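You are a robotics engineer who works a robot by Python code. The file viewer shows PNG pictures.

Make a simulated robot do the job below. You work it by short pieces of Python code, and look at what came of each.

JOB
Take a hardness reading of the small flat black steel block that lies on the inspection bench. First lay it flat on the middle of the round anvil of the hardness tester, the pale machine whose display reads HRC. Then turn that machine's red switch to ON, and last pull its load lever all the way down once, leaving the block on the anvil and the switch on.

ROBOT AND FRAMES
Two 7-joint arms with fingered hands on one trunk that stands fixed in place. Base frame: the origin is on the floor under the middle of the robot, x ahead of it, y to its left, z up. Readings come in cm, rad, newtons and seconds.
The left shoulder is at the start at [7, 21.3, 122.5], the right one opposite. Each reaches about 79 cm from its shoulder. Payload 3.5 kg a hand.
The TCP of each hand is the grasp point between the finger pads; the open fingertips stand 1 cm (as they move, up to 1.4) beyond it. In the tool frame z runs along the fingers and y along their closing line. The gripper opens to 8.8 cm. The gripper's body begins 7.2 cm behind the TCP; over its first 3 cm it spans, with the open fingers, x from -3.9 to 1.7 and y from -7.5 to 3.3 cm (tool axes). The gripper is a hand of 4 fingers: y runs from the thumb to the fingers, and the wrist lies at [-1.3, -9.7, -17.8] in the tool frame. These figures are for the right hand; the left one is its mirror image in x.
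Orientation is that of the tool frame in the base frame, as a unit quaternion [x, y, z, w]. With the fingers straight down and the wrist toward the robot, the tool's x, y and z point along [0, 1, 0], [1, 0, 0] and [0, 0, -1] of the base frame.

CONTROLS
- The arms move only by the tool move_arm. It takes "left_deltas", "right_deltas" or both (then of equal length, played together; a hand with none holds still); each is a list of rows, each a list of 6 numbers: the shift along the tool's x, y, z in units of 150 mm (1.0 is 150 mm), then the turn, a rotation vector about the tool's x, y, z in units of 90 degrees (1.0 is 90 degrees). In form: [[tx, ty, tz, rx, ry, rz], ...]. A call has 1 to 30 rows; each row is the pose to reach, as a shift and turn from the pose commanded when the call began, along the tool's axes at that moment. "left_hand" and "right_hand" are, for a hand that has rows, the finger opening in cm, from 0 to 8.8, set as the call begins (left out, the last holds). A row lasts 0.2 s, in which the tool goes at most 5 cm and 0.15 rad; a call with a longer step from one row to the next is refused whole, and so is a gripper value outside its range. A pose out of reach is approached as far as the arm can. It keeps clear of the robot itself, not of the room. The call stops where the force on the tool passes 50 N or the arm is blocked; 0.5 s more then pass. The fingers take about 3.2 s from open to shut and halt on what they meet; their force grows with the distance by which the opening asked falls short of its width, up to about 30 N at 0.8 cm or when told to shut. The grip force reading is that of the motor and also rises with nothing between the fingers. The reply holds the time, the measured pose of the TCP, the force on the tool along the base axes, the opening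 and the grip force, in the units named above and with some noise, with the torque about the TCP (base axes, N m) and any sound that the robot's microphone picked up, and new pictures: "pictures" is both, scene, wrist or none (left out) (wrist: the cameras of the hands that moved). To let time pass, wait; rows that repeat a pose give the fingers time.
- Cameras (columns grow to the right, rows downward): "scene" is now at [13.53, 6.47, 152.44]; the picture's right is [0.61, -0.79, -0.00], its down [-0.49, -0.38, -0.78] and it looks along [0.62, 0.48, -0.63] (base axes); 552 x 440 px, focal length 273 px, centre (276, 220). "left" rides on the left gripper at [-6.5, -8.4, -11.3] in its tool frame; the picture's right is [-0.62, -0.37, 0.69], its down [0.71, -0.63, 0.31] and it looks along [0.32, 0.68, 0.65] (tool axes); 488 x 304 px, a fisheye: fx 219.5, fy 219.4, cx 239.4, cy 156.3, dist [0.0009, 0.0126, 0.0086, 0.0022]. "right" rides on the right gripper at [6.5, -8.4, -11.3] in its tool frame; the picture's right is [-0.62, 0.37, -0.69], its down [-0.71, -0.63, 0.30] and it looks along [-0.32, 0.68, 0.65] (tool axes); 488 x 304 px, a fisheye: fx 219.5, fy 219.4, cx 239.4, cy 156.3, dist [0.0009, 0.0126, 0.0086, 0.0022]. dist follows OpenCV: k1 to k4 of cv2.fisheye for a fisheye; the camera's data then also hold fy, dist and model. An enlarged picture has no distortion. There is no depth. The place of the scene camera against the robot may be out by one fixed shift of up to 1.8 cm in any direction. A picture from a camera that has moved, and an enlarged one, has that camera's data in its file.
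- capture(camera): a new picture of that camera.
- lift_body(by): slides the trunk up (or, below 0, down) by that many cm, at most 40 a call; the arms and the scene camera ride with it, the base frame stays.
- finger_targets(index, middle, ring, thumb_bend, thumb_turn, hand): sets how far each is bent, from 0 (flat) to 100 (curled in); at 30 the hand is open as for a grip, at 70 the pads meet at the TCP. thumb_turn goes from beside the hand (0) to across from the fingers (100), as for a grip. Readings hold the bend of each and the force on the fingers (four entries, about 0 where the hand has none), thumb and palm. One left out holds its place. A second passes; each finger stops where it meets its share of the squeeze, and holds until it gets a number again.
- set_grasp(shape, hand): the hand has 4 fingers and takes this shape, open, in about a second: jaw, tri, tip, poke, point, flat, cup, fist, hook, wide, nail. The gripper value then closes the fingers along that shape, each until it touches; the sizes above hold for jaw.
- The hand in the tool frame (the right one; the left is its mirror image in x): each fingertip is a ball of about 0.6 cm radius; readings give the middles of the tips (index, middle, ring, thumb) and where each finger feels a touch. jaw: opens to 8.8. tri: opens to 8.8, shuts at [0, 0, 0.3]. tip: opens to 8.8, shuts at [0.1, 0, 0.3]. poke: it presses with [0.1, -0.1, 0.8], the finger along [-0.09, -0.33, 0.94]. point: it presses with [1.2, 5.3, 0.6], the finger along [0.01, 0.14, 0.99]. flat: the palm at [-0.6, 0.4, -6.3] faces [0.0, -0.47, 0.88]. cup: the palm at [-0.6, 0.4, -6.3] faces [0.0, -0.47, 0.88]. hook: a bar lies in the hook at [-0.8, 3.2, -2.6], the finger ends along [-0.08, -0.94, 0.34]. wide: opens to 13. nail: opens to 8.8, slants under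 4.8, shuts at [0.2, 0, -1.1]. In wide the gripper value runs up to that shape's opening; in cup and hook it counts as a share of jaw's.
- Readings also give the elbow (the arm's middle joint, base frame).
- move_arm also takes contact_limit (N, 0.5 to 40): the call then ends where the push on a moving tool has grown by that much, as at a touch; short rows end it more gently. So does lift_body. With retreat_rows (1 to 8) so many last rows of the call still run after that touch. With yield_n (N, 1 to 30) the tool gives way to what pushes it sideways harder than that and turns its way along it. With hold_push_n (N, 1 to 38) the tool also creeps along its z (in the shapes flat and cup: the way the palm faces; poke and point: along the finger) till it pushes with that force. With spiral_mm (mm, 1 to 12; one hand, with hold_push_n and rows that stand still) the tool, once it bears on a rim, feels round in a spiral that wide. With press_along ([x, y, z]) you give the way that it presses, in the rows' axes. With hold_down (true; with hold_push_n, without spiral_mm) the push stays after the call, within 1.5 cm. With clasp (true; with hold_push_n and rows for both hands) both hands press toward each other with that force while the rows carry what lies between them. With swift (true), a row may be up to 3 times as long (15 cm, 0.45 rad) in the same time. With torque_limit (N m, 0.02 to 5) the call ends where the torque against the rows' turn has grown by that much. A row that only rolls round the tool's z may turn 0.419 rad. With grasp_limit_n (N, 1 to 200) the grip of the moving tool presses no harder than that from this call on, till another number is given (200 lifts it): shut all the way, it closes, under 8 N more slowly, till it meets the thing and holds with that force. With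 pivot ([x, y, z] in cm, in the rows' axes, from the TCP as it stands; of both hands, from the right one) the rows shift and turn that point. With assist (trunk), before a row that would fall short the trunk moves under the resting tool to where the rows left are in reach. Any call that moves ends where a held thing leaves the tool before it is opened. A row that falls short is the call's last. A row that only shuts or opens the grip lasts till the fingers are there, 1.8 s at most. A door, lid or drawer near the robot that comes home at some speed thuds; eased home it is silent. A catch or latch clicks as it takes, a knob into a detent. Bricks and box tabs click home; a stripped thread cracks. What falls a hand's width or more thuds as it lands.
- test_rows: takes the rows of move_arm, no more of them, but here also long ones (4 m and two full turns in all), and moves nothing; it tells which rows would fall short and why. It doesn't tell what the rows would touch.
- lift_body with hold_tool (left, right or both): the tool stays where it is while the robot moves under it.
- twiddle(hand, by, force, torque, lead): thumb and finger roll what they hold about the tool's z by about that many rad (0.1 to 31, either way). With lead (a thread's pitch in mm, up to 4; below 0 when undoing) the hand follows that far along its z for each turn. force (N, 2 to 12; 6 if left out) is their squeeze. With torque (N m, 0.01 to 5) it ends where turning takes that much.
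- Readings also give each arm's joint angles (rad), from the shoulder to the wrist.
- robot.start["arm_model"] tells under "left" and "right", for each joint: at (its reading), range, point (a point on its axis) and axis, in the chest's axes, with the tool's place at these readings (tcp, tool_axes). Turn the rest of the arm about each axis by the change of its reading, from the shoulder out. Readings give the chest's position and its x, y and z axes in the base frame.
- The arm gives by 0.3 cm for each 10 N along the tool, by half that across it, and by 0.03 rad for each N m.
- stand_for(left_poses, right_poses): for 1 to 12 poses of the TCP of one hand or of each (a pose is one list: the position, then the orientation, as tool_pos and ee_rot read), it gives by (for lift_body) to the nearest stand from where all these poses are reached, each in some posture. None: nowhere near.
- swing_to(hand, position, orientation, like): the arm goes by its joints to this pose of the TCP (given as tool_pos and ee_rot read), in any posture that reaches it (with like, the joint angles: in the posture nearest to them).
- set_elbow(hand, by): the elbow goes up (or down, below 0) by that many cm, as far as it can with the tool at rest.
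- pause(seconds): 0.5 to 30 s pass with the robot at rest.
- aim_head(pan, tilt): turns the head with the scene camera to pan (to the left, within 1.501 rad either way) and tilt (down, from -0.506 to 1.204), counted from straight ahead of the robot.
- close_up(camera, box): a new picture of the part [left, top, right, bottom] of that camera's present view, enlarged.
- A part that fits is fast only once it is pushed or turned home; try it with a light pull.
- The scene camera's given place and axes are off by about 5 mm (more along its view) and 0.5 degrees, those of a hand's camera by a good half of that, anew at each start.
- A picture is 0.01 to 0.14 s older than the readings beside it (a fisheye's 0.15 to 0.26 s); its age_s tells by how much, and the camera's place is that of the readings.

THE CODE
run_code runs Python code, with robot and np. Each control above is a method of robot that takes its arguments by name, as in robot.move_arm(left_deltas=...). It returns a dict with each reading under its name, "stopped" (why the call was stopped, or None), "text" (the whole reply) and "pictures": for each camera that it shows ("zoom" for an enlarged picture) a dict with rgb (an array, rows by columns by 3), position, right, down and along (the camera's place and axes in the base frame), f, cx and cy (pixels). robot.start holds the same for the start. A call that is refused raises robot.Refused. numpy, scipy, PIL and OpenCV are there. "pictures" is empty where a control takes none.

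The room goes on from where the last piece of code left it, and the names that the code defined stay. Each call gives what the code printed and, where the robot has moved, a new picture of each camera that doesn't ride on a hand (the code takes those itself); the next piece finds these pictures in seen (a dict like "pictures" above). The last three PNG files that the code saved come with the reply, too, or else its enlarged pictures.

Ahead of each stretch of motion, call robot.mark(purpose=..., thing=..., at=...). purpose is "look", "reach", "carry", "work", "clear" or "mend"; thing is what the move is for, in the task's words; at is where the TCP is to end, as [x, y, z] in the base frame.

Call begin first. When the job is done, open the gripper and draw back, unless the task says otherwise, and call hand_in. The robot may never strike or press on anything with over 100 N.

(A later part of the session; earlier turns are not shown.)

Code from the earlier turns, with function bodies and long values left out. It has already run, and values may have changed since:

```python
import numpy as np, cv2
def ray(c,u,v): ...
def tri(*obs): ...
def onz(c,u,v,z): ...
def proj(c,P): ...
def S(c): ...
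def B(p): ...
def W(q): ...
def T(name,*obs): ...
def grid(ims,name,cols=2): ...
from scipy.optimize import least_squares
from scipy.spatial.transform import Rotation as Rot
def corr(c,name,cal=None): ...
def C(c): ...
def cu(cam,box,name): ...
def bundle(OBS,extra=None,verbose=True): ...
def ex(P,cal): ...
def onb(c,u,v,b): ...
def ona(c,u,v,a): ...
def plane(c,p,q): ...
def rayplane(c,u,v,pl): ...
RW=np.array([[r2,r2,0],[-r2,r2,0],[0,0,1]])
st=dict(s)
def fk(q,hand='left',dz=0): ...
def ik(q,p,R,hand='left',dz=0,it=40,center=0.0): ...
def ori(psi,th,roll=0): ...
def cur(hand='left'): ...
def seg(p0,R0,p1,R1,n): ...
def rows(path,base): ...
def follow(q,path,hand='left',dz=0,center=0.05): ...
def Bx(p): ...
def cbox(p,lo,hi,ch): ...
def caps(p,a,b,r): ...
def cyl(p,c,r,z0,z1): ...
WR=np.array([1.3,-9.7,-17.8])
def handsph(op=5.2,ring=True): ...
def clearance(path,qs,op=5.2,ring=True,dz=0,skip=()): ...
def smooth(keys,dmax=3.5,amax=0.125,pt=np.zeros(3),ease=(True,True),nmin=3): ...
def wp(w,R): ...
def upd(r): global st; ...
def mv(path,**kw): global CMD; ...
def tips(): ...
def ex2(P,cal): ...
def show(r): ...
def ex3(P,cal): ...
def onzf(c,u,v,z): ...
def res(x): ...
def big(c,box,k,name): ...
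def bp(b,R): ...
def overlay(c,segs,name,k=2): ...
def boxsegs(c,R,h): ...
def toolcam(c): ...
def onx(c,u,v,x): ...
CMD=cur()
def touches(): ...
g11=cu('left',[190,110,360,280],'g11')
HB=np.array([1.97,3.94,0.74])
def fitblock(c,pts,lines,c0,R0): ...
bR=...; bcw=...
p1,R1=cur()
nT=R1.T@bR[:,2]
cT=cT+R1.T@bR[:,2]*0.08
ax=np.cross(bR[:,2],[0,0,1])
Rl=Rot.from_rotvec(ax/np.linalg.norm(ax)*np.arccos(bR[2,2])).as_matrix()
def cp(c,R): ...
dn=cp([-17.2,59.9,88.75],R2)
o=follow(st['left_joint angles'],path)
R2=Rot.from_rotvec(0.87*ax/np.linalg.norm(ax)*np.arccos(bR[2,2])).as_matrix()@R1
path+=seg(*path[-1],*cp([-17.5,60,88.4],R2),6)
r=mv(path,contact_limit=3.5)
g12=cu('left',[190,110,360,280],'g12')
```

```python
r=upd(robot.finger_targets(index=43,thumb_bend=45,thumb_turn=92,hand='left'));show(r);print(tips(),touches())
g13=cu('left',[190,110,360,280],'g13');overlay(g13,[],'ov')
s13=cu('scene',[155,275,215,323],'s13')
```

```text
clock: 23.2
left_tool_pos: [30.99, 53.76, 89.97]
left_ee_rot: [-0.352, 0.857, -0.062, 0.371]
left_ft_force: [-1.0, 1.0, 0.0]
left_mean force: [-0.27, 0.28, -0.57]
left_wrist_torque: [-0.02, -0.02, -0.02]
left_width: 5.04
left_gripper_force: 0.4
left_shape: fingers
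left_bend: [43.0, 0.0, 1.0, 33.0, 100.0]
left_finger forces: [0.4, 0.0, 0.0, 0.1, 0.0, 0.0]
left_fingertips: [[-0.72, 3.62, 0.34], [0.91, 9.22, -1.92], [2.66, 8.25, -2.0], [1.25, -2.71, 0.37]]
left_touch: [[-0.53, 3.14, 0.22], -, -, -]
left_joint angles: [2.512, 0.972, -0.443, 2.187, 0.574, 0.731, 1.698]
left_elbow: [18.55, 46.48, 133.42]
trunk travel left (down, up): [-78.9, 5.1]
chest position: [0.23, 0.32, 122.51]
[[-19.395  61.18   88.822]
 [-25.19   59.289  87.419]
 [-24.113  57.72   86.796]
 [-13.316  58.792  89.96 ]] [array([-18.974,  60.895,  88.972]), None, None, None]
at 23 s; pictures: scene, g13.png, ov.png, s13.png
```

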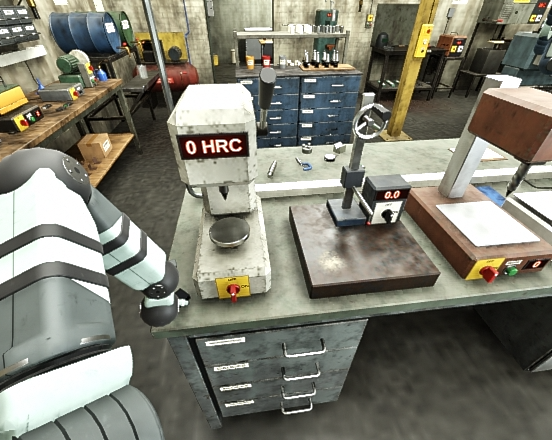

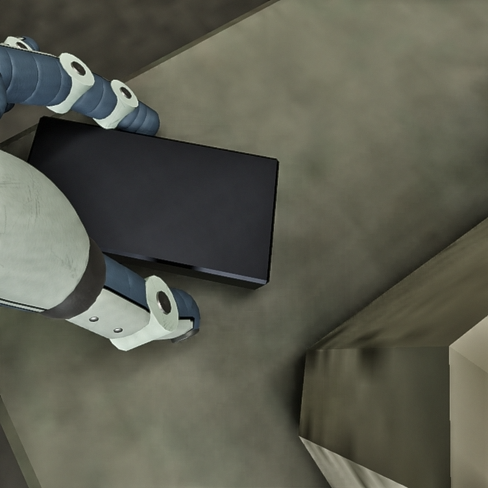

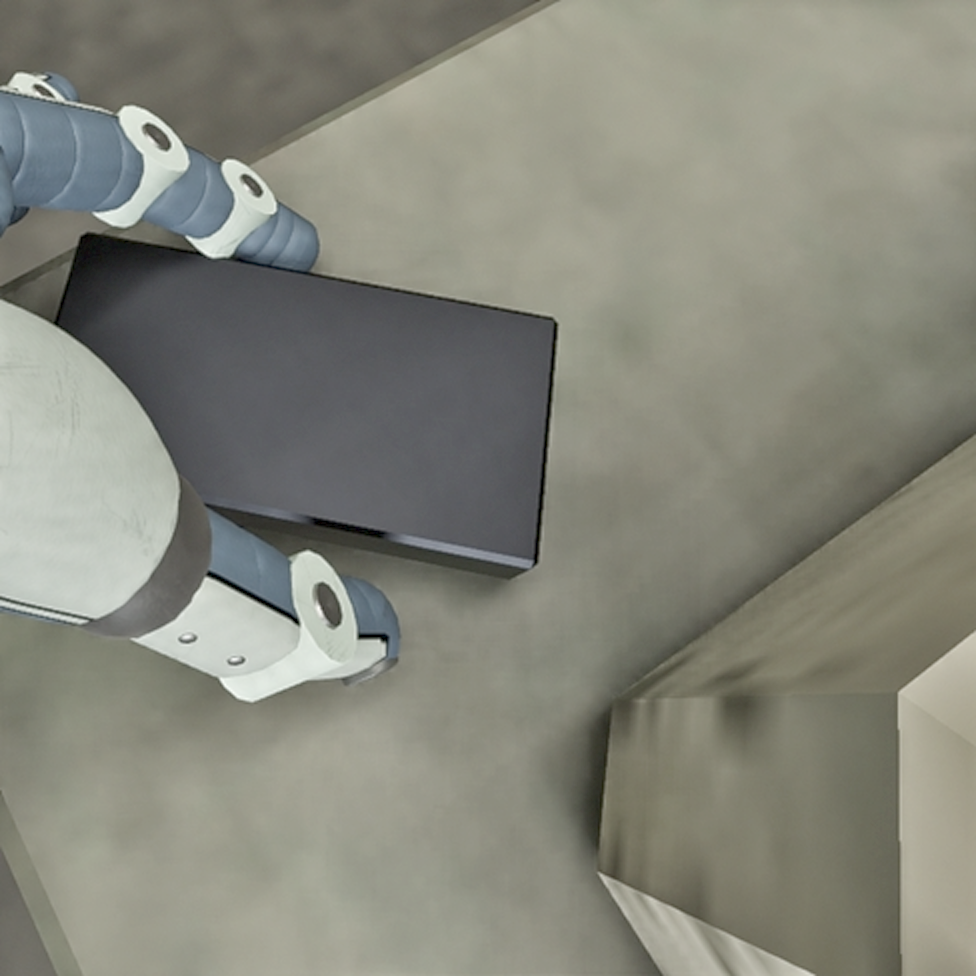

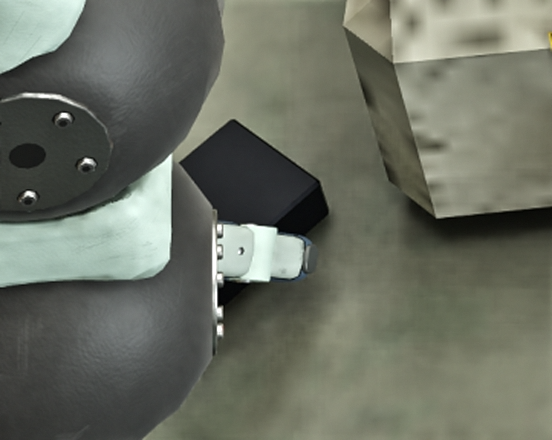

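```python
r=robot.capture(camera='left');print(r.keys(),r['text'])
print(robot.test_rows(left_deltas=[[0,0,0,0,0,0]])['text'], [W(t) for t in tips()])
g14=cu('left',[190,110,360,280],'g14')
cs_=np.array([onzf(C(g13),u,v,89.5) for u,v in [(278.5,159),(269,283),(41,116)]]);print(cs_,(cs_[1]+cs_[2])/2,np.degrees(np.arctan2(*(cs_[0]-cs_[2])[:2])))
print('Dl',onzf(C(g13),299,436,89.53))
print([onzf(C(s13),u,v,89.5) for u,v in [(233,119),(320,181)]])
```

```text
dict_keys(['stopped', 'text', 'taken', 'pictures']) taken
every row is in reach
left fingertips at the last pose, as now bent (base frame): [[29.5, 57.2, 88.9], [24.1, 59.9, 87.4], [23.7, 58.0, 86.7], [32.1, 51.2, 89.9]] [array([29.547, 56.975, 88.822]), array([24.112, 59.735, 87.419]), array([23.764, 57.864, 86.796]), array([32.156, 50.988, 89.96 ])]
[[-15.692  64.194  89.5  ]
 [-12.784  61.568  89.5  ]
 [-21.012  58.343  89.5  ]] [-16.898  59.955  89.5  ] 42.27832555628801
Dl [-9.323 59.874 89.53 ]
[array([-15.517,  64.128,  89.5  ]), array([-12.653,  61.544,  89.5  ])]
at 23 s; pictures: scene, g14.png
```

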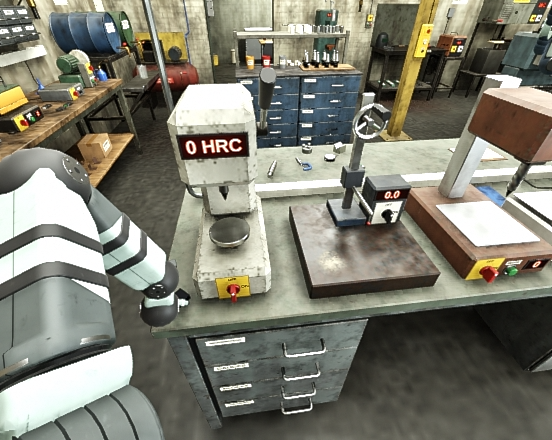

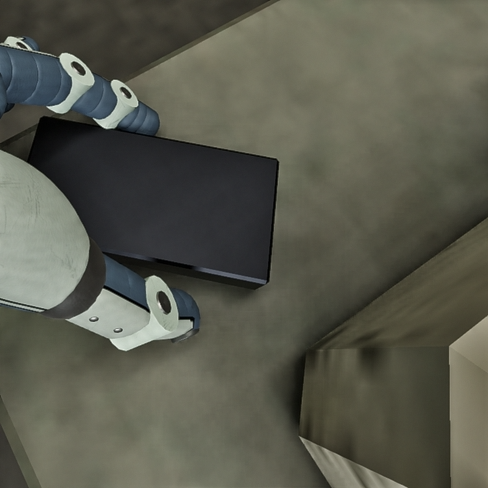

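```python
r=upd(robot.finger_targets(thumb_turn=76,hand='left'));show(r);print(tips(),touches())
g14=cu('left',[190,110,360,280],'g14')
```

```text
clock: 24.5
left_tool_pos: [30.91, 53.83, 90.03]
left_ee_rot: [-0.35, 0.858, -0.061, 0.37]
left_ft_force: [-0.1, 0.5, 0.5]
left_mean force: [-0.03, 0.84, 0.99]
left_wrist_torque: [0.06, -0.01, 0.02]
left_width: 5.47
left_gripper_force: 0.8
left_shape: fingers
left_bend: [43.0, 0.0, 1.0, 33.0, 100.0]
left_finger forces: [1.2, 0.1, 0.0, 0.0, 0.1, 0.1]
left_fingertips: [[-0.49, 3.54, 0.39], [0.89, 9.18, -2.09], [2.66, 8.25, -2.0], [0.54, -3.25, 0.38]]
left_touch: [[-0.23, 3.65, 0.76], -, -, -]
left_joint angles: [2.51, 0.97, -0.442, 2.189, 0.578, 0.733, 1.7]
left_elbow: [18.39, 46.29, 133.49]
trunk travel left (down, up): [-78.9, 5.1]
chest position: [0.22, 0.29, 122.51]
[[-19.382  61.02   88.752]
 [-25.336  59.224  87.663]
 [-24.239  57.74   86.888]
 [-13.008  59.273  90.62 ]] [array([-19.316,  61.045,  88.292]), None, None, None]
at 24 s; pictures: scene, g14.png
```

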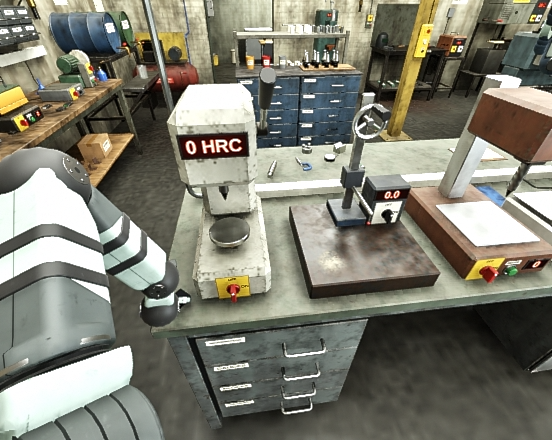

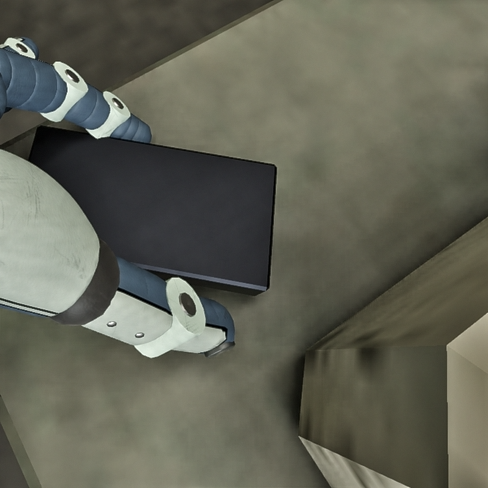

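```python
cs_=np.array([onzf(C(g14),u,v,89.5) for u,v in [(276.5,164),(270,290),(38,126)]]);hd=np.arctan2(*(cs_[0]-cs_[2])[:2]);print(cs_,(cs_[1]+cs_[2])/2,np.degrees(hd))
blk=((cs_[1]+cs_[2])/2)[:2]+[-0.3,0.17];ub=np.array([np.sin(hd),np.cos(hd)]);wb=np.array([np.cos(hd),-np.sin(hd)])
def rel(t):return np.array([(t[:2]-blk)@wb,(t[:2]-blk)@ub,t[2]])
print('now',[rel(t) for t in tips()])
Rg=Rot.from_rotvec(W([*ub,0])*np.radians(-1.5)).as_matrix()@ori(np.degrees(hd),48)
pg=W([*(blk-0.7*ub+0.1*wb),89.0])
IT=np.array([-0.49,3.54,0.39])
CMD=cur()
path=smooth([CMD,(pg+[0,0,0.7],Rg)],dmax=1,amax=0.12,pt=IT)
path=[(p+W([*(-wb*0.2),0.25])*np.sin(np.pi*((k+1)/len(path))**0.5),R) for k,(p,R) in enumerate(path)]
for p,R in path:print([rel(Bx(p+R@np.array(st['left_fingertips'][i]))) for i in (0,3)],Bx(p+R@np.array([2.6,6.3,-3.5])))
print(robot.test_rows(left_deltas=rows(path,CMD))['text'])
o=follow(st['left_joint angles'],path);print(o[-1])
```

```text
[[-15.573  64.037  89.5  ]
 [-12.59   61.465  89.5  ]
 [-20.745  58.082  89.5  ]] [-16.667  59.773  89.5  ] 40.97043268250284
now [array([-2.529, -0.771, 88.752]), array([-5.847, -6.031, 87.663]), array([-4.046, -6.431, 86.888]), array([ 3.429,  2.09 , 90.62 ])]
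[array([-2.76 , -0.731, 89.027]), array([ 3.321,  1.944, 90.765])] [-23.291  56.941  89.004]
[array([-2.886, -0.651, 89.156]), array([ 3.418,  1.64 , 90.63 ])] [-23.597  57.331  89.179]
[array([-3.023, -0.537, 89.287]), array([ 3.537,  1.181, 90.374])] [-23.97   57.887  89.401]
[array([-3.144, -0.423, 89.398]), array([ 3.597,  0.698, 90.091])] [-24.29   58.458  89.63 ]
[array([-3.256, -0.309, 89.498]), array([ 3.586,  0.198, 89.795])] [-24.559  59.046  89.875]
[array([-3.365, -0.195, 89.594]), array([ 3.501, -0.31 , 89.496])] [-24.779  59.648  90.141]
[array([-3.428, -0.115, 89.644]), array([ 3.408, -0.668, 89.275])] [-24.892  60.068  90.325]
[array([-3.44 , -0.075, 89.645]), array([ 3.366, -0.847, 89.142])] [-24.925  60.266  90.396]
every row is in reach
left fingertips at the last pose, as now bent (base frame): [[30.1, 57.9, 89.5], [27.0, 63.4, 90.2], [25.8, 62.2, 89.0], [29.8, 51.0, 89.1]]
(array([ 2.033,  0.798, -0.779,  2.17 , -0.786,  1.112,  0.554]), np.float64(8.590807001557702e-09))
at 24 s; pictures: scene
```

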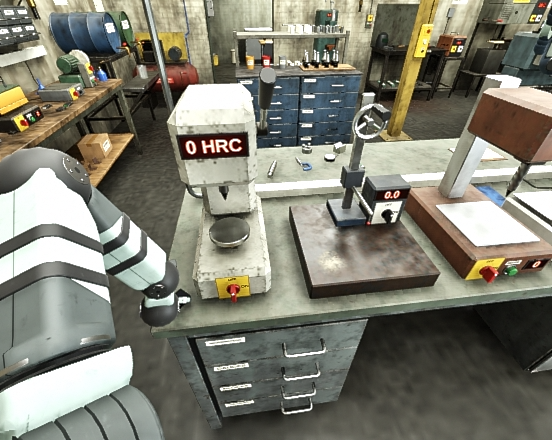

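```python
robot.mark(purpose='mend',thing='black steel block',at=list(map(float,pg)))
r=mv(path,contact_limit=5);show(r);print([rel(t) for t in tips()],touches())
g15=cu('left',[190,110,360,280],'g15')
```

```text
stopped: None | B [-17.23  59.48  89.63] err [ 0.126  0.133 -0.07 ] [ 0.004 -0.006 -0.002]
clock: 26.6
left_tool_pos: [29.88, 54.24, 89.63]
left_ee_rot: [-0.037, 0.932, -0.001, 0.362]
left_ft_force: [0.4, 0.3, -0.8]
left_wrist_torque: [0.02, 0.0, 0.0]
left_width: 6.51
left_gripper_force: 0.0
left_shape: fingers
left_bend: [43.0, 0.0, 1.0, 33.0, 96.0]
left_finger forces: [0.1, 0.1, 0.0, 0.0, 0.0, 0.1]
left_fingertips: [[-0.51, 3.71, 0.33], [0.89, 9.18, -2.09], [2.66, 8.25, -2.0], [-0.81, -4.4, 0.28]]
left_joint angles: [2.107, 0.892, -0.789, 2.173, -0.836, 1.096, 0.403]
left_elbow: [22.56, 45.47, 129.43]
left joints allow a turn about the tool's z of: [0.0, 0.0]
trunk travel left (down, up): [-78.9, 5.1]
chest position: [0.22, 0.34, 122.51]
[array([-3.602,  0.089, 89.624]), array([-9.1  , -2.565, 90.31 ]), array([-8.137, -3.813, 89.077]), array([ 4.498,  0.26 , 90.095])] [array([-19.518,  62.386,  89.12 ]), None, None, None]
at 27 s; pictures: scene, g15.png
```

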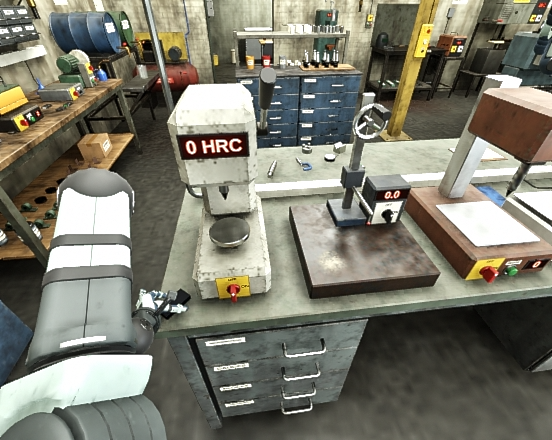

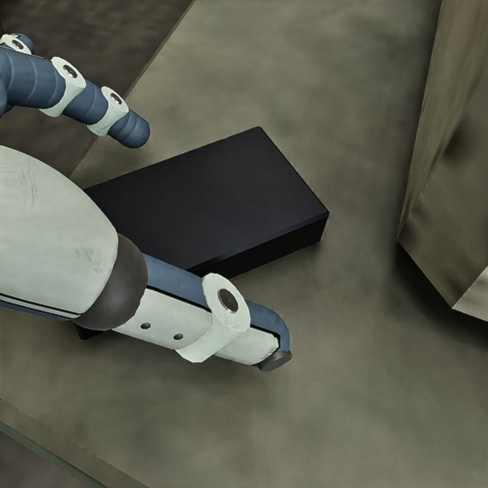

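```python
r=upd(robot.finger_targets(thumb_turn=94,thumb_bend=50,index=47,hand='left'));show(r);print([rel(t) for t in tips()],touches())
g16=cu('left',[190,110,360,280],'g16')
```

```text
clock: 28.6
left_tool_pos: [29.57, 54.24, 89.57]
left_ee_rot: [-0.039, 0.931, -0.001, 0.363]
left_ft_force: [-0.6, -0.2, 0.3]
left_mean force: [0.14, -0.06, 0.07]
left_wrist_torque: [-0.01, 0.03, 0.03]
left_width: 6.5
left_gripper_force: 0.0
left_shape: fingers
left_bend: [47.0, 0.0, 1.0, 33.0, 95.0]
left_finger forces: [0.1, 0.1, 0.0, 0.0, 0.0, 0.1]
left_fingertips: [[-0.54, 3.08, 0.3], [0.89, 9.18, -2.09], [2.66, 8.25, -2.0], [-0.62, -4.92, 0.19]]
left_joint angles: [2.1, 0.894, -0.792, 2.173, -0.855, 1.096, 0.393]
left_elbow: [22.61, 45.52, 129.21]
trunk travel left (down, up): [-78.9, 5.1]
chest position: [0.22, 0.33, 122.51]
[array([-2.998, -0.231, 89.621]), array([-9.115, -2.911, 90.231]), array([-8.145, -4.153, 88.996]), array([ 4.994, -0.233, 89.998])] [array([-19.747,  62.159,  89.056]), None, None, None]
at 29 s; pictures: scene, g16.png
```

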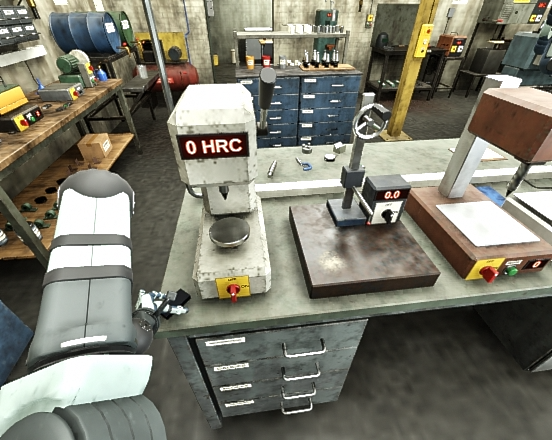

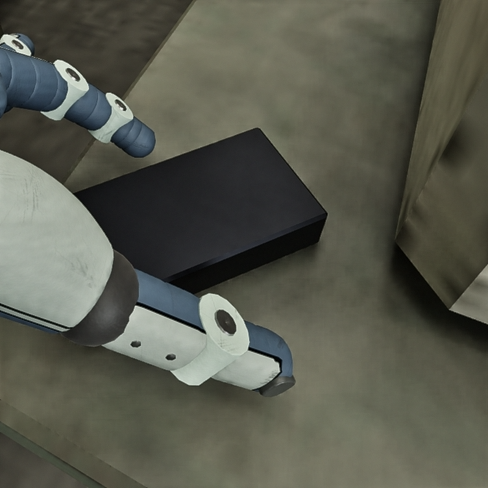

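```python
r=upd(robot.finger_targets(thumb_bend=50,hand='left'));show(r);print([rel(t) for t in tips()],touches())
g16=cu('left',[190,110,360,280],'g16')
```

```text
clock: 29.6
left_tool_pos: [29.59, 54.24, 89.57]
left_ee_rot: [-0.039, 0.931, -0.001, 0.363]
left_ft_force: [0.0, 0.5, 1.3]
left_mean force: [0.18, 0.12, -0.01]
left_wrist_torque: [-0.02, -0.01, 0.04]
left_width: 6.49
left_gripper_force: 0.1
left_shape: fingers
left_bend: [47.0, 0.0, 1.0, 33.0, 98.0]
left_finger forces: [0.0, 0.1, 0.0, 0.0, 0.0, 0.0]
left_fingertips: [[-0.54, 3.08, 0.3], [0.89, 9.18, -2.09], [2.66, 8.25, -2.0], [-0.73, -4.91, 0.22]]
left_joint angles: [2.1, 0.894, -0.792, 2.173, -0.855, 1.096, 0.393]
left_elbow: [22.61, 45.52, 129.21]
trunk travel left (down, up): [-78.9, 5.1]
chest position: [0.23, 0.33, 122.51]
[array([-2.996, -0.211, 89.621]), array([-9.113, -2.891, 90.231]), array([-8.143, -4.133, 88.996]), array([ 4.984, -0.112, 90.049])] [array([-19.732,  62.173,  89.056]), None, None, None]
at 30 s; pictures: scene, g16.png
```

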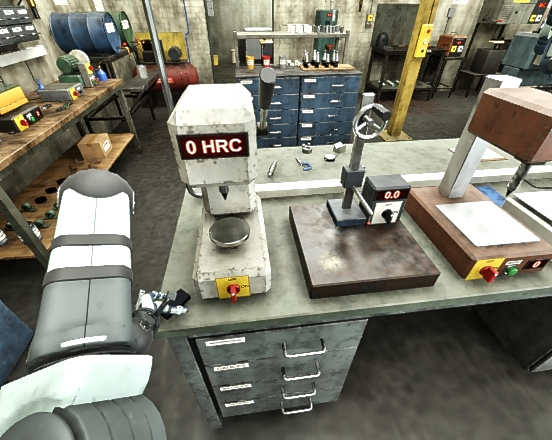

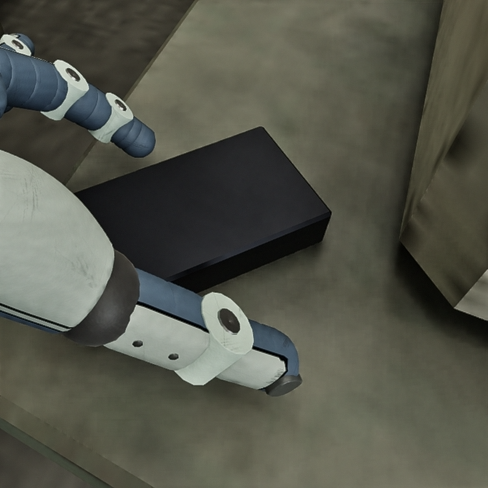

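```python
CMD=cur()
pg=W([*(blk-0.68*ub-0.1*wb),89.0])
path=seg(*CMD,pg+[0,0,1.8],Rg,2)+[(pg+[0,0,1.8],Rg)]*5
r=mv(path,left_hand=5.0);show(r);print([rel(t) for t in tips()],touches())
g16=cu('left',[190,110,360,280],'g16')
```

```text
stopped: None | B [-17.49  59.55  90.78] err [-0.005  0.057 -0.02 ] [0.005 0.001 0.003]
clock: 31.1
left_tool_pos: [29.74, 54.48, 90.78]
left_ee_rot: [-0.038, 0.932, 0.003, 0.36]
left_ft_force: [0.4, -0.8, 0.3]
left_mean force: [0.06, -0.03, -0.03]
left_wrist_torque: [0.02, -0.01, 0.02]
left_width: 5.0
left_gripper_force: 0.1
left_shape: jaw
left_bend: [48.0, 46.0, 47.0, 47.0, 99.0]
left_finger forces: [0.1, 0.1, 0.1, 0.0, 0.0, 0.0]
left_fingertips: [[-0.54, 2.97, 0.3], [0.92, 3.24, 0.23], [2.35, 3.14, 0.03], [0.0, -3.11, 0.32]]
left_joint angles: [2.15, 0.855, -0.838, 2.197, -0.817, 1.08, 0.435]
left_elbow: [23.11, 45.08, 130.86]
left joints allow a turn about the tool's z of: [0.0, 0.0]
trunk travel left (down, up): [-78.9, 5.1]
chest position: [0.23, 0.32, 122.51]
[array([-3.115, -0.047, 90.856]), array([-3.362, -1.176, 89.921]), array([-3.241, -2.37 , 89.111]), array([ 2.972, -0.417, 90.611])] [array([-19.804,  62.447,  90.292]), None, None, None]
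at 31 s; pictures: scene, g16.png
```

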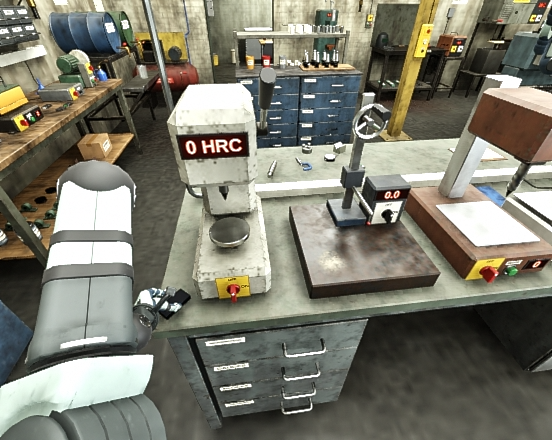

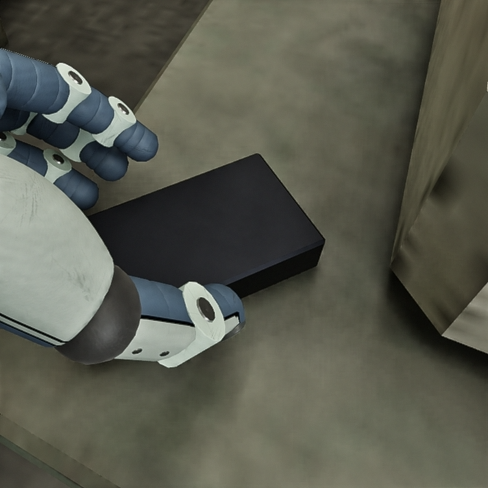

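```python
FL,FR=onzf(C(g16),259,153,89.5),onzf(C(g16),325.5,239.5,89.5);print(FL,FR,(FL+FR)[:2]/2-3.92*ub,onzf(C(g16),390,269,89.53))
r=upd(robot.finger_targets(middle=5,ring=0,hand='left'));print(st['left_fingertips'])
Rg=Rot.from_rotvec(W([*ub,0])*np.radians(-2.5)).as_matrix()@ori(np.degrees(hd)-5,48)
pg=W([*(blk-0.58*ub-0.1*wb),89.03])
path=smooth([CMD,(pg,Rg)],dmax=0.5,amax=0.05)
r=mv(path,contact_limit=3,grasp_limit_n=9);print([rel(t) for t in tips()],st['left_finger forces'])
if not r['stopped']:
    r=upd(robot.finger_targets(index=72,thumb_bend=55,hand='left'))
show(r);print([rel(t) for t in tips()],[None if t is None else rel(t) for t in touches()])
g17=cu('left',[190,110,360,280],'g17')
```

```text
[-15.556  63.929  89.5  ] [-12.683  61.404  89.5  ] [-16.69   59.707] [-10.826  61.163  89.53 ]
[[-0.49, 3.09, 0.3], [0.97, 4.79, 0.21], [2.5, 4.82, -0.1], [0.0, -3.11, 0.32]]
stopped: None | B [-17.27  59.53  89.02] err [ 0.148 -0.04  -0.01 ] [-0.003  0.006 -0.006]
[array([-3.089, -0.2  , 88.995]), array([-7.266, -2.162, 88.475]), array([-7.162, -4.072, 88.025]), array([ 3.128, -0.048, 88.906])] [0.0, 0.0, 0.0, 0.0, 0.1, 0.0]
clock: 35.4
left_tool_pos: [29.87, 54.34, 89.03]
left_ee_rot: [-0.078, 0.932, 0.008, 0.353]
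left_ft_force: [-0.5, -0.5, 0.2]
left_mean force: [-0.18, -0.34, -0.09]
left_wrist_torque: [0.0, -0.02, 0.01]
left_width: 3.46
left_gripper_force: 1.9
left_shape: fingers
left_bend: [53.0, 7.0, 4.0, 44.0, 99.0]
left_finger forces: [2.0, 0.0, 0.1, 0.0, 2.0, 0.0]
left_fingertips: [[-0.69, 2.33, 0.46], [0.86, 8.22, -0.89], [2.69, 7.89, -1.81], [-0.1, -2.61, 0.28]]
left_touch: [[-0.55, 1.78, 0.45], -, -, [-0.22, -2.06, 0.32]]
left_joint angles: [2.258, 0.937, -0.707, 2.183, -0.372, 1.108, 0.686]
left_elbow: [20.67, 46.13, 130.84]
trunk travel left (down, up): [-78.9, 5.1]
chest position: [0.22, 0.32, 122.51]
[array([-2.384,  0.109, 89.046]), array([-8.082, -2.419, 88.8  ]), array([-7.572, -4.366, 88.297]), array([ 2.591, -0.049, 88.991])] [array([-1.824,  0.042, 88.984]), None, None, array([ 2.032,  0.023, 89.018])]
at 35 s; pictures: scene, g17.png
```

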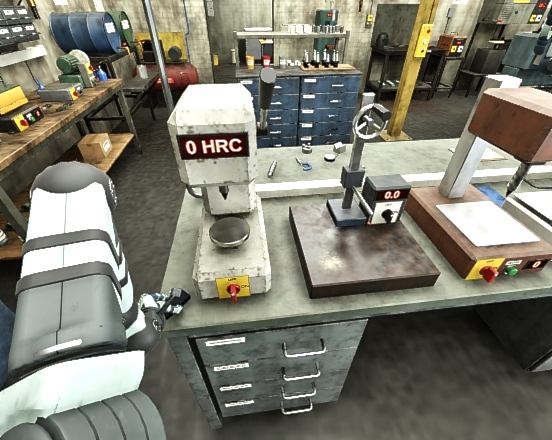

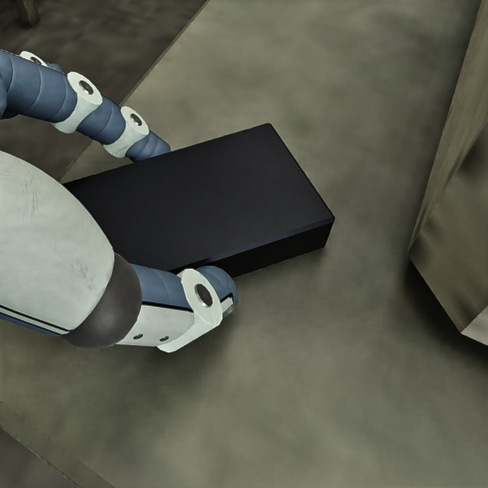

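```python
r=upd(robot.pause(seconds=0.7));show(r);print([rel(t) for t in tips()],[None if t is None else rel(t) for t in touches()])
```

```text
clock: 36.1
left_tool_pos: [29.87, 54.34, 89.03]
left_ee_rot: [-0.079, 0.932, 0.009, 0.355]
left_ft_force: [-0.5, 0.2, -1.2]
left_mean force: [-0.36, 0.54, 0.01]
left_wrist_torque: [0.01, 0.01, 0.0]
left_width: 3.47
left_gripper_force: 2.4
left_shape: fingers
left_bend: [53.0, 6.0, 4.0, 42.0, 99.0]
left_finger forces: [2.2, 0.0, 0.0, 0.0, 1.7, 0.1]
left_fingertips: [[-0.69, 2.33, 0.46], [0.88, 8.28, -1.1], [2.69, 7.89, -1.81], [-0.14, -2.69, 0.36]]
left_touch: [[-0.56, 1.8, 0.51], -, -, [-0.3, -2.14, 0.33]]
left_joint angles: [2.258, 0.937, -0.707, 2.183, -0.37, 1.108, 0.688]
left_elbow: [20.67, 46.13, 130.84]
trunk travel left (down, up): [-78.9, 5.1]
chest position: [0.21, 0.34, 122.51]
[array([-2.386,  0.103, 89.052]), array([-8.13 , -2.598, 88.945]), array([-7.563, -4.382, 88.292]), array([ 2.664,  0.048, 88.959])] [array([-1.848,  0.083, 88.949]), None, None, array([ 2.103,  0.101, 89.066])]
at 36 s; pictures: scene
```

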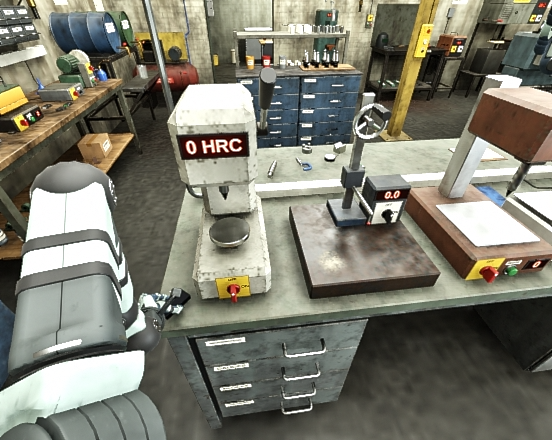

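```python
r=upd(robot.finger_targets(index=76,thumb_bend=64,hand='left'));show(r);print([rel(t) for t in tips()],[None if t is None else rel(t) for t in touches()])
g17=cu('left',[190,110,360,280],'g17')
```

```text
clock: 36.9
left_tool_pos: [29.88, 54.35, 89.02]
left_ee_rot: [-0.078, 0.932, 0.008, 0.354]
left_ft_force: [0.0, 2.6, -0.1]
left_mean force: [-0.51, 1.06, 0.37]
left_wrist_torque: [0.01, -0.02, 0.01]
left_width: 3.43
left_gripper_force: 2.3
left_shape: fingers
left_bend: [54.0, 6.0, 4.0, 41.0, 99.0]
left_finger forces: [2.7, 0.0, 0.0, 0.0, 1.5, 0.0]
left_fingertips: [[-0.61, 2.23, 0.47], [0.88, 8.28, -1.1], [2.69, 7.89, -1.81], [-0.2, -2.83, 0.31]]
left_touch: [[-0.63, 1.69, 0.52], -, -, [-0.25, -2.24, 0.26]]
left_joint angles: [2.258, 0.937, -0.707, 2.183, -0.372, 1.107, 0.688]
left_elbow: [20.67, 46.13, 130.84]
trunk travel left (down, up): [-78.9, 5.1]
chest position: [0.22, 0.35, 122.51]
[array([-2.287,  0.075, 88.981]), array([-8.145, -2.567, 88.929]), array([-7.581, -4.354, 88.28 ]), array([ 2.792,  0.074, 89.034])] [array([-1.752,  0.166, 88.979]), None, None, array([ 2.201,  0.031, 89.081])]
at 37 s; pictures: scene, g17.png
```

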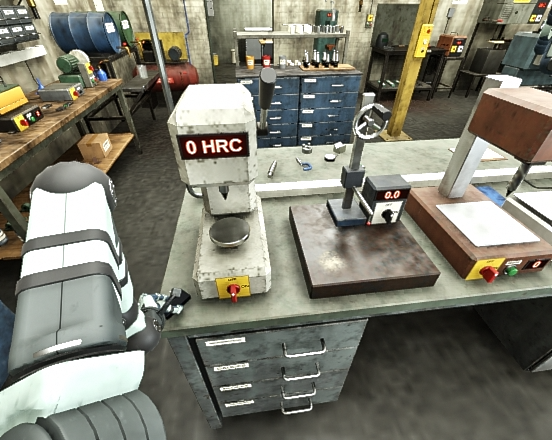

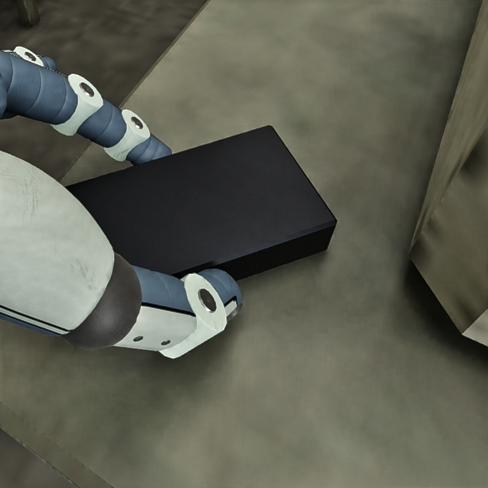

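```python
r=mv([CMD],grasp_limit_n=27);print(st['left_finger forces'],st['left_bend'],st['left_fingertips'])
r=upd(robot.finger_targets(index=76,hand='left'));show(r);print([rel(t) for t in tips()],[None if t is None else rel(t) for t in touches()])
g17=cu('left',[190,110,360,280],'g17')
```

```text
stopped: None | B [-17.3   59.56  89.03] err [ 0.12  -0.011  0.   ] [-0.002  0.005 -0.006]
[2.8, 0.0, 0.0, 0.1, 1.5, 0.0] [54.0, 6.0, 2.0, 41.0, 99.0] [[-0.61, 2.23, 0.47], [0.88, 8.28, -1.1], [2.68, 8.01, -1.78], [-0.2, -2.83, 0.31]]
clock: 38.1
left_tool_pos: [29.88, 54.33, 89.07]
left_ee_rot: [-0.079, 0.932, 0.008, 0.355]
left_ft_force: [0.6, 1.5, 1.3]
left_mean force: [-0.24, 1.41, 0.92]
left_wrist_torque: [0.02, -0.02, 0.02]
left_width: 3.35
left_gripper_force: 4.0
left_shape: fingers
left_bend: [56.0, 6.0, 0.0, 39.0, 99.0]
left_finger forces: [4.6, 0.1, 0.0, 0.0, 3.3, 0.0]
left_fingertips: [[-0.63, 1.92, 0.66], [0.88, 8.28, -1.1], [2.79, 8.1, -2.0], [-0.1, -3.06, 0.24]]
left_touch: [[-0.5, 1.5, 0.63], -, -, [-0.21, -2.5, 0.31]]
left_joint angles: [2.258, 0.937, -0.707, 2.183, -0.372, 1.108, 0.688]
left_elbow: [20.67, 46.13, 130.84]
trunk travel left (down, up): [-78.9, 5.1]
chest position: [0.21, 0.33, 122.51]
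[array([-1.966,  0.236, 88.915]), array([-8.121, -2.583, 88.969]), array([-7.749, -4.585, 88.385]), array([ 3.05 , -0.024, 89.083])] [array([-1.536,  0.154, 88.868]), None, None, array([ 2.481,  0.058, 89.08 ])]
at 38 s; pictures: scene, g17.png
```

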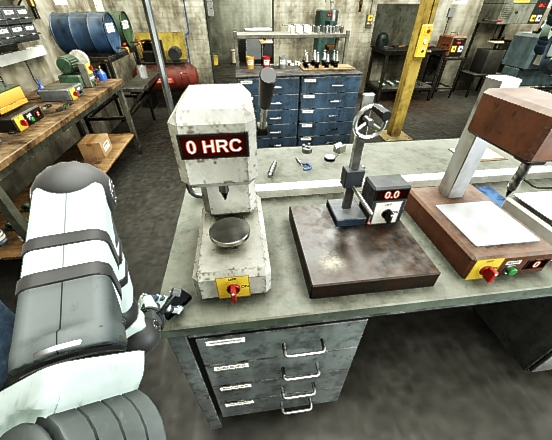

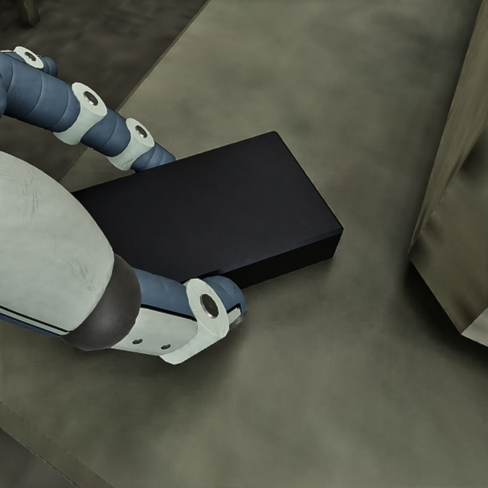

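```python
r=upd(robot.finger_targets(thumb_bend=63,hand='left'));show(r);print([rel(t) for t in tips()],[None if t is None else rel(t) for t in touches()])
g17=cu('left',[190,110,360,280],'g17')
```

```text
clock: 39.0
left_tool_pos: [29.88, 54.35, 89.06]
left_ee_rot: [-0.079, 0.932, 0.008, 0.355]
left_ft_force: [-0.1, 2.3, 2.5]
left_mean force: [-0.15, 1.69, 1.53]
left_wrist_torque: [0.03, 0.01, 0.01]
left_width: 3.37
left_gripper_force: 2.8
left_shape: fingers
left_bend: [57.0, 6.0, 0.0, 38.0, 99.0]
left_finger forces: [3.9, 0.0, 0.0, 0.1, 2.2, 0.0]
left_fingertips: [[-0.46, 1.79, 0.71], [0.88, 8.28, -1.1], [2.79, 8.1, -2.0], [-0.14, -3.09, 0.3]]
left_touch: [[-0.52, 1.43, 0.48], -, -, [-0.22, -2.61, 0.29]]
left_joint angles: [2.26, 0.937, -0.707, 2.183, -0.372, 1.107, 0.688]
left_elbow: [20.67, 46.13, 130.84]
trunk travel left (down, up): [-78.9, 5.1]
chest position: [0.21, 0.34, 122.51]
[array([-1.843,  0.155, 88.76 ]), array([-8.141, -2.581, 88.959]), array([-7.769, -4.584, 88.375]), array([ 3.055,  0.05 , 89.055])] [array([-1.484,  0.076, 88.987]), None, None, array([ 2.57 ,  0.063, 89.096])]
at 39 s; pictures: scene, g17.png
```

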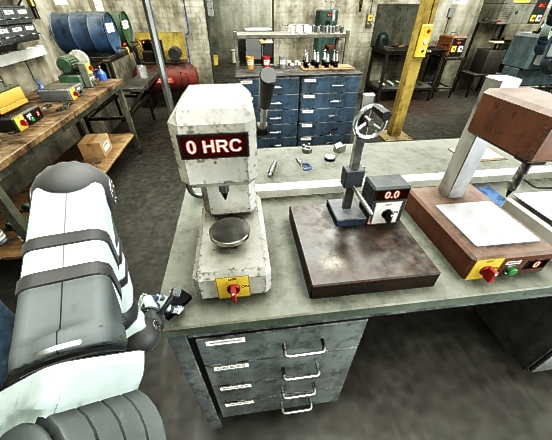

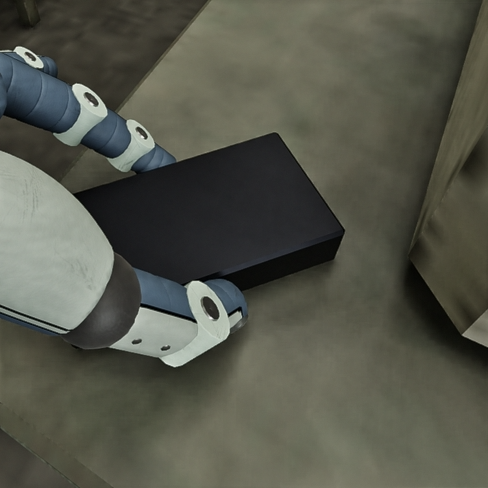

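```python
blk=blk+0.5*wb
Rg=ori(np.degrees(hd),60)
pg=W([*(blk-0.25*ub),89.2])
robot.mark(purpose='mend',thing='black steel block',at=list(map(float,pg)))
path=[CMD,CMD]+smooth([CMD,(pg+[0,0,2.8],Rg)],dmax=1.2,amax=0.1)
r=mv(path,left_hand=8.8,grasp_limit_n=200)
r=upd(robot.set_grasp(shape='tip',hand='left'));show(r);print([rel(t) for t in tips()])
g18=cu('left',[170,110,360,300],'g18')
```

```text
stopped: None | B [-16.68  59.63  91.97] err [ 0.073  0.204 -0.03 ] [-0.001 -0.002 -0.   ]
clock: 47.5
left_tool_pos: [30.37, 53.98, 91.97]
left_ee_rot: [-0.033, 0.965, 0.009, 0.259]
left_ft_force: [0.2, -0.3, 0.8]
left_wrist_torque: [-0.01, 0.01, 0.0]
left_width: 8.32
left_gripper_force: 0.0
left_shape: tip
left_bend: [30.0, 92.0, 93.0, 34.0, 97.0]
left_finger forces: [0.0, 0.1, 0.0, 0.1, 0.1, 0.0]
left_fingertips: [[-0.05, 4.91, 0.19], [0.74, -0.3, -3.86], [2.05, -0.61, -4.45], [0.03, -4.96, 0.05]]
left_joint angles: [2.443, 0.761, -0.702, 2.26, 0.066, 0.909, 0.874]
left_elbow: [21.48, 42.83, 136.46]
trunk travel left (down, up): [-78.9, 5.1]
chest position: [0.24, 0.31, 122.51]
[array([-5.008,  0.101, 91.832]), array([ 0.198, -2.621, 94.941]), array([ 0.505, -4.051, 94.795]), array([ 4.862, -0.057, 91.91 ])]
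at 47 s; pictures: scene, g18.png
```

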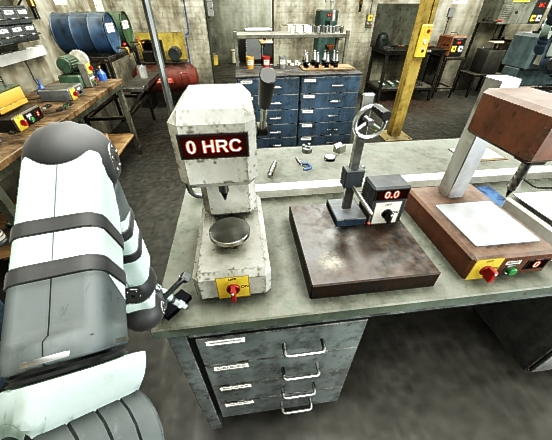

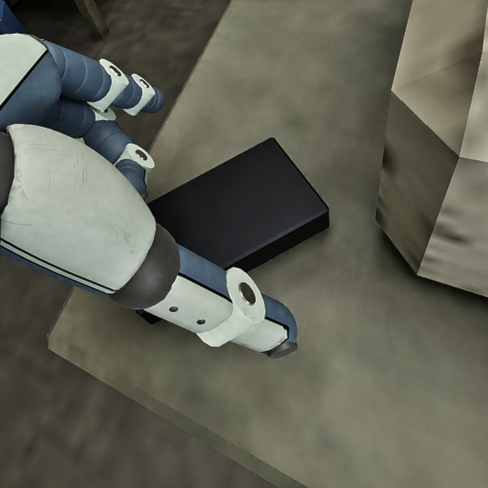

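```python
print('middle DIP',onx(g18,141,157,0.15),'PIP',onx(g18,104,113,0.15))
FL,FR,NR=onzf(C(g18),273,137,89.5),onzf(C(g18),329.5,208.5,89.5),onzf(C(g18),152,325,88.02)
hd=np.arctan2(*(FR-NR)[:2]);print(FL,FR,NR,(FL+NR)/2,np.degrees(hd),'Dl',onzf(C(g18),417,276,89.53))
print('old',blk)
```

```text
middle DIP [ 0.15   1.108 -1.615] PIP [ 0.15   3.016 -2.561]
[-15.208  63.681  89.5  ] [-12.282  61.148  89.5  ] [-17.43   55.203  88.02 ] [-16.319  59.442  88.76 ] 40.89414653519206 Dl [-9.264 59.671 89.53 ]
old [-16.59   59.616]
at 47 s; pictures: none, as the robot has not moved
```

```python
blk=np.array([-16.57,59.68])
Rg=ori(np.degrees(hd),62);pg=W([*(blk-0.3*ub),89.2])
CMD=cur()
path=smooth([CMD,(pg+[0,0,0.6],Rg)],dmax=0.5,amax=0.05,ease=(True,False))+seg(pg+[0,0,0.6],Rg,pg,Rg,4)
r=mv(path,contact_limit=3,left_hand=4.8);show(r);print([rel(t) for t in tips()])
g19=cu('left',[190,110,360,280],'g19')
```

```text
stopped: None | B [-16.74  59.37  89.47] err [ 0.022 -0.085  0.27 ] [ 0.001  0.006 -0.002]
clock: 49.6
left_tool_pos: [30.14, 53.82, 89.47]
left_ee_rot: [-0.033, 0.97, 0.011, 0.24]
left_ft_force: [-0.1, 0.2, -0.3]
left_wrist_torque: [0.0, 0.0, -0.02]
left_width: 4.81
left_gripper_force: 0.2
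left_shape: tip
left_bend: [48.0, 93.0, 95.0, 48.0, 100.0]
left_finger forces: [0.0, 0.1, 0.1, 0.0, 0.0, 0.0]
left_fingertips: [[-0.05, 3.0, 0.24], [0.87, -0.34, -3.88], [2.13, -0.64, -4.57], [0.1, -3.12, 0.25]]
left_joint angles: [2.337, 0.817, -0.586, 2.204, 0.173, 0.923, 0.927]
left_elbow: [22.53, 43.67, 134.05]
left joints allow a turn about the tool's z of: [0.175, -2.793]
trunk travel left (down, up): [-78.9, 5.1]
chest position: [0.24, 0.32, 122.51]
[array([-2.928, -0.19 , 89.298]), array([ 0.427, -2.929, 92.494]), array([ 0.725, -4.366, 92.515]), array([ 3.191, -0.324, 89.185])]
at 50 s; pictures: scene, g19.png
```

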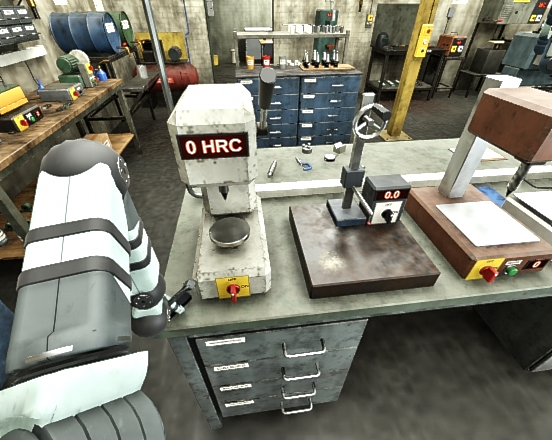

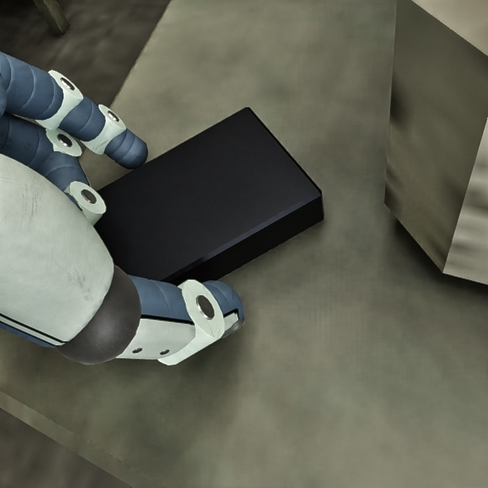

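```python
p0,R0=CMD
path=seg(p0,R0,p0+W([*(0.12*ub),-0.36]),R0,3)
r=mv(path,contact_limit=3);show(r);print([rel(t) for t in tips()])
```

```text
stopped: stopped in row 3 (left hand): the force on the tool changed by as much as was asked; the commanded pose now lies on the row's line, as far along as the tool got | B [-16.82  59.56  89.01] err [-0.134  0.016  0.17 ] [-0.     0.005 -0.003]
clock: 51.1
left_tool_pos: [30.22, 54.01, 89.01]
left_ee_rot: [-0.033, 0.97, 0.01, 0.24]
left_ft_force: [0.1, -0.3, 0.9]
left_wrist_torque: [-0.04, 0.0, 0.01]
left_width: 4.81
left_gripper_force: 0.2
left_shape: tip
left_bend: [48.0, 93.0, 95.0, 48.0, 100.0]
left_finger forces: [0.0, 0.0, 0.1, 0.0, 0.8, 0.0]
left_fingertips: [[-0.05, 3.0, 0.24], [0.87, -0.34, -3.88], [2.13, -0.64, -4.57], [0.03, -3.02, 0.19]]
left_touch: [-, -, -, [0.47, -3.39, 0.86]]
left_joint angles: [2.327, 0.826, -0.578, 2.192, 0.169, 0.922, 0.922]
left_elbow: [22.46, 43.78, 133.38]
left joints allow a turn about the tool's z of: [0.175, -2.793]
trunk travel left (down, up): [-78.9, 5.1]
chest position: [0.23, 0.3, 122.51]
stopped in row 3 (left hand): the force on the tool changed by as much as was asked; the commanded pose now lies on the row's line, as far along as the tool got
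[array([-3.112, -0.096, 88.832]), array([ 0.236, -2.836, 92.035]), array([ 0.534, -4.273, 92.057]), array([ 2.908, -0.198, 88.817])]
at 51 s; pictures: scene
```

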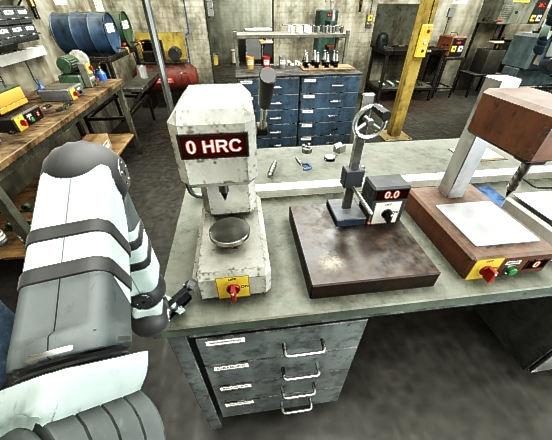

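```python
CMD=cur();p0,R0=CMD
pgrip=(p0+[0,0,0.2],R0)
r=mv([pgrip]*7,left_hand=0,grasp_limit_n=12);show(r);print([rel(t) for t in tips()],[None if t is None else rel(t) for t in touches()])
g20=cu('left',[190,110,360,280],'g20')
```

```text
stopped: None | B [-16.68  59.52  89.25] err [ 0.141 -0.042  0.04 ] [0.001 0.001 0.   ]
clock: 52.9
left_tool_pos: [30.29, 53.88, 89.25]
left_ee_rot: [-0.033, 0.97, 0.011, 0.24]
left_ft_force: [1.5, 0.4, 0.9]
left_mean force: [0.43, 0.2, 0.08]
left_wrist_torque: [0.02, 0.0, 0.02]
left_width: 3.44
left_gripper_force: 11.6
left_shape: tip
left_bend: [54.0, 99.0, 100.0, 54.0, 100.0]
left_finger forces: [11.7, 0.0, 0.0, 0.0, 11.2, 0.0]
left_fingertips: [[-0.09, 2.24, 0.34], [0.8, -0.36, -4.74], [2.07, -0.5, -5.32], [-0.08, -2.44, 0.23]]
left_touch: [[-0.05, 1.99, 0.26], -, -, [-0.02, -2.01, 0.16]]
left_joint angles: [2.33, 0.822, -0.578, 2.196, 0.178, 0.923, 0.929]
left_elbow: [22.41, 44.16, 133.55]
left joints allow a turn about the tool's z of: [0.175, -2.793]
trunk travel left (down, up): [-78.9, 5.1]
chest position: [0.25, 0.33, 122.51]
[array([-2.218,  0.045, 89.004]), array([ 0.401, -3.115, 93.067]), array([ 0.54 , -4.509, 92.987]), array([ 2.462, -0.02 , 89.07 ])] [array([-1.968, -0.028, 89.054]), None, None, array([ 2.033, -0.105, 89.107])]
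at 53 s; pictures: scene, g20.png
```

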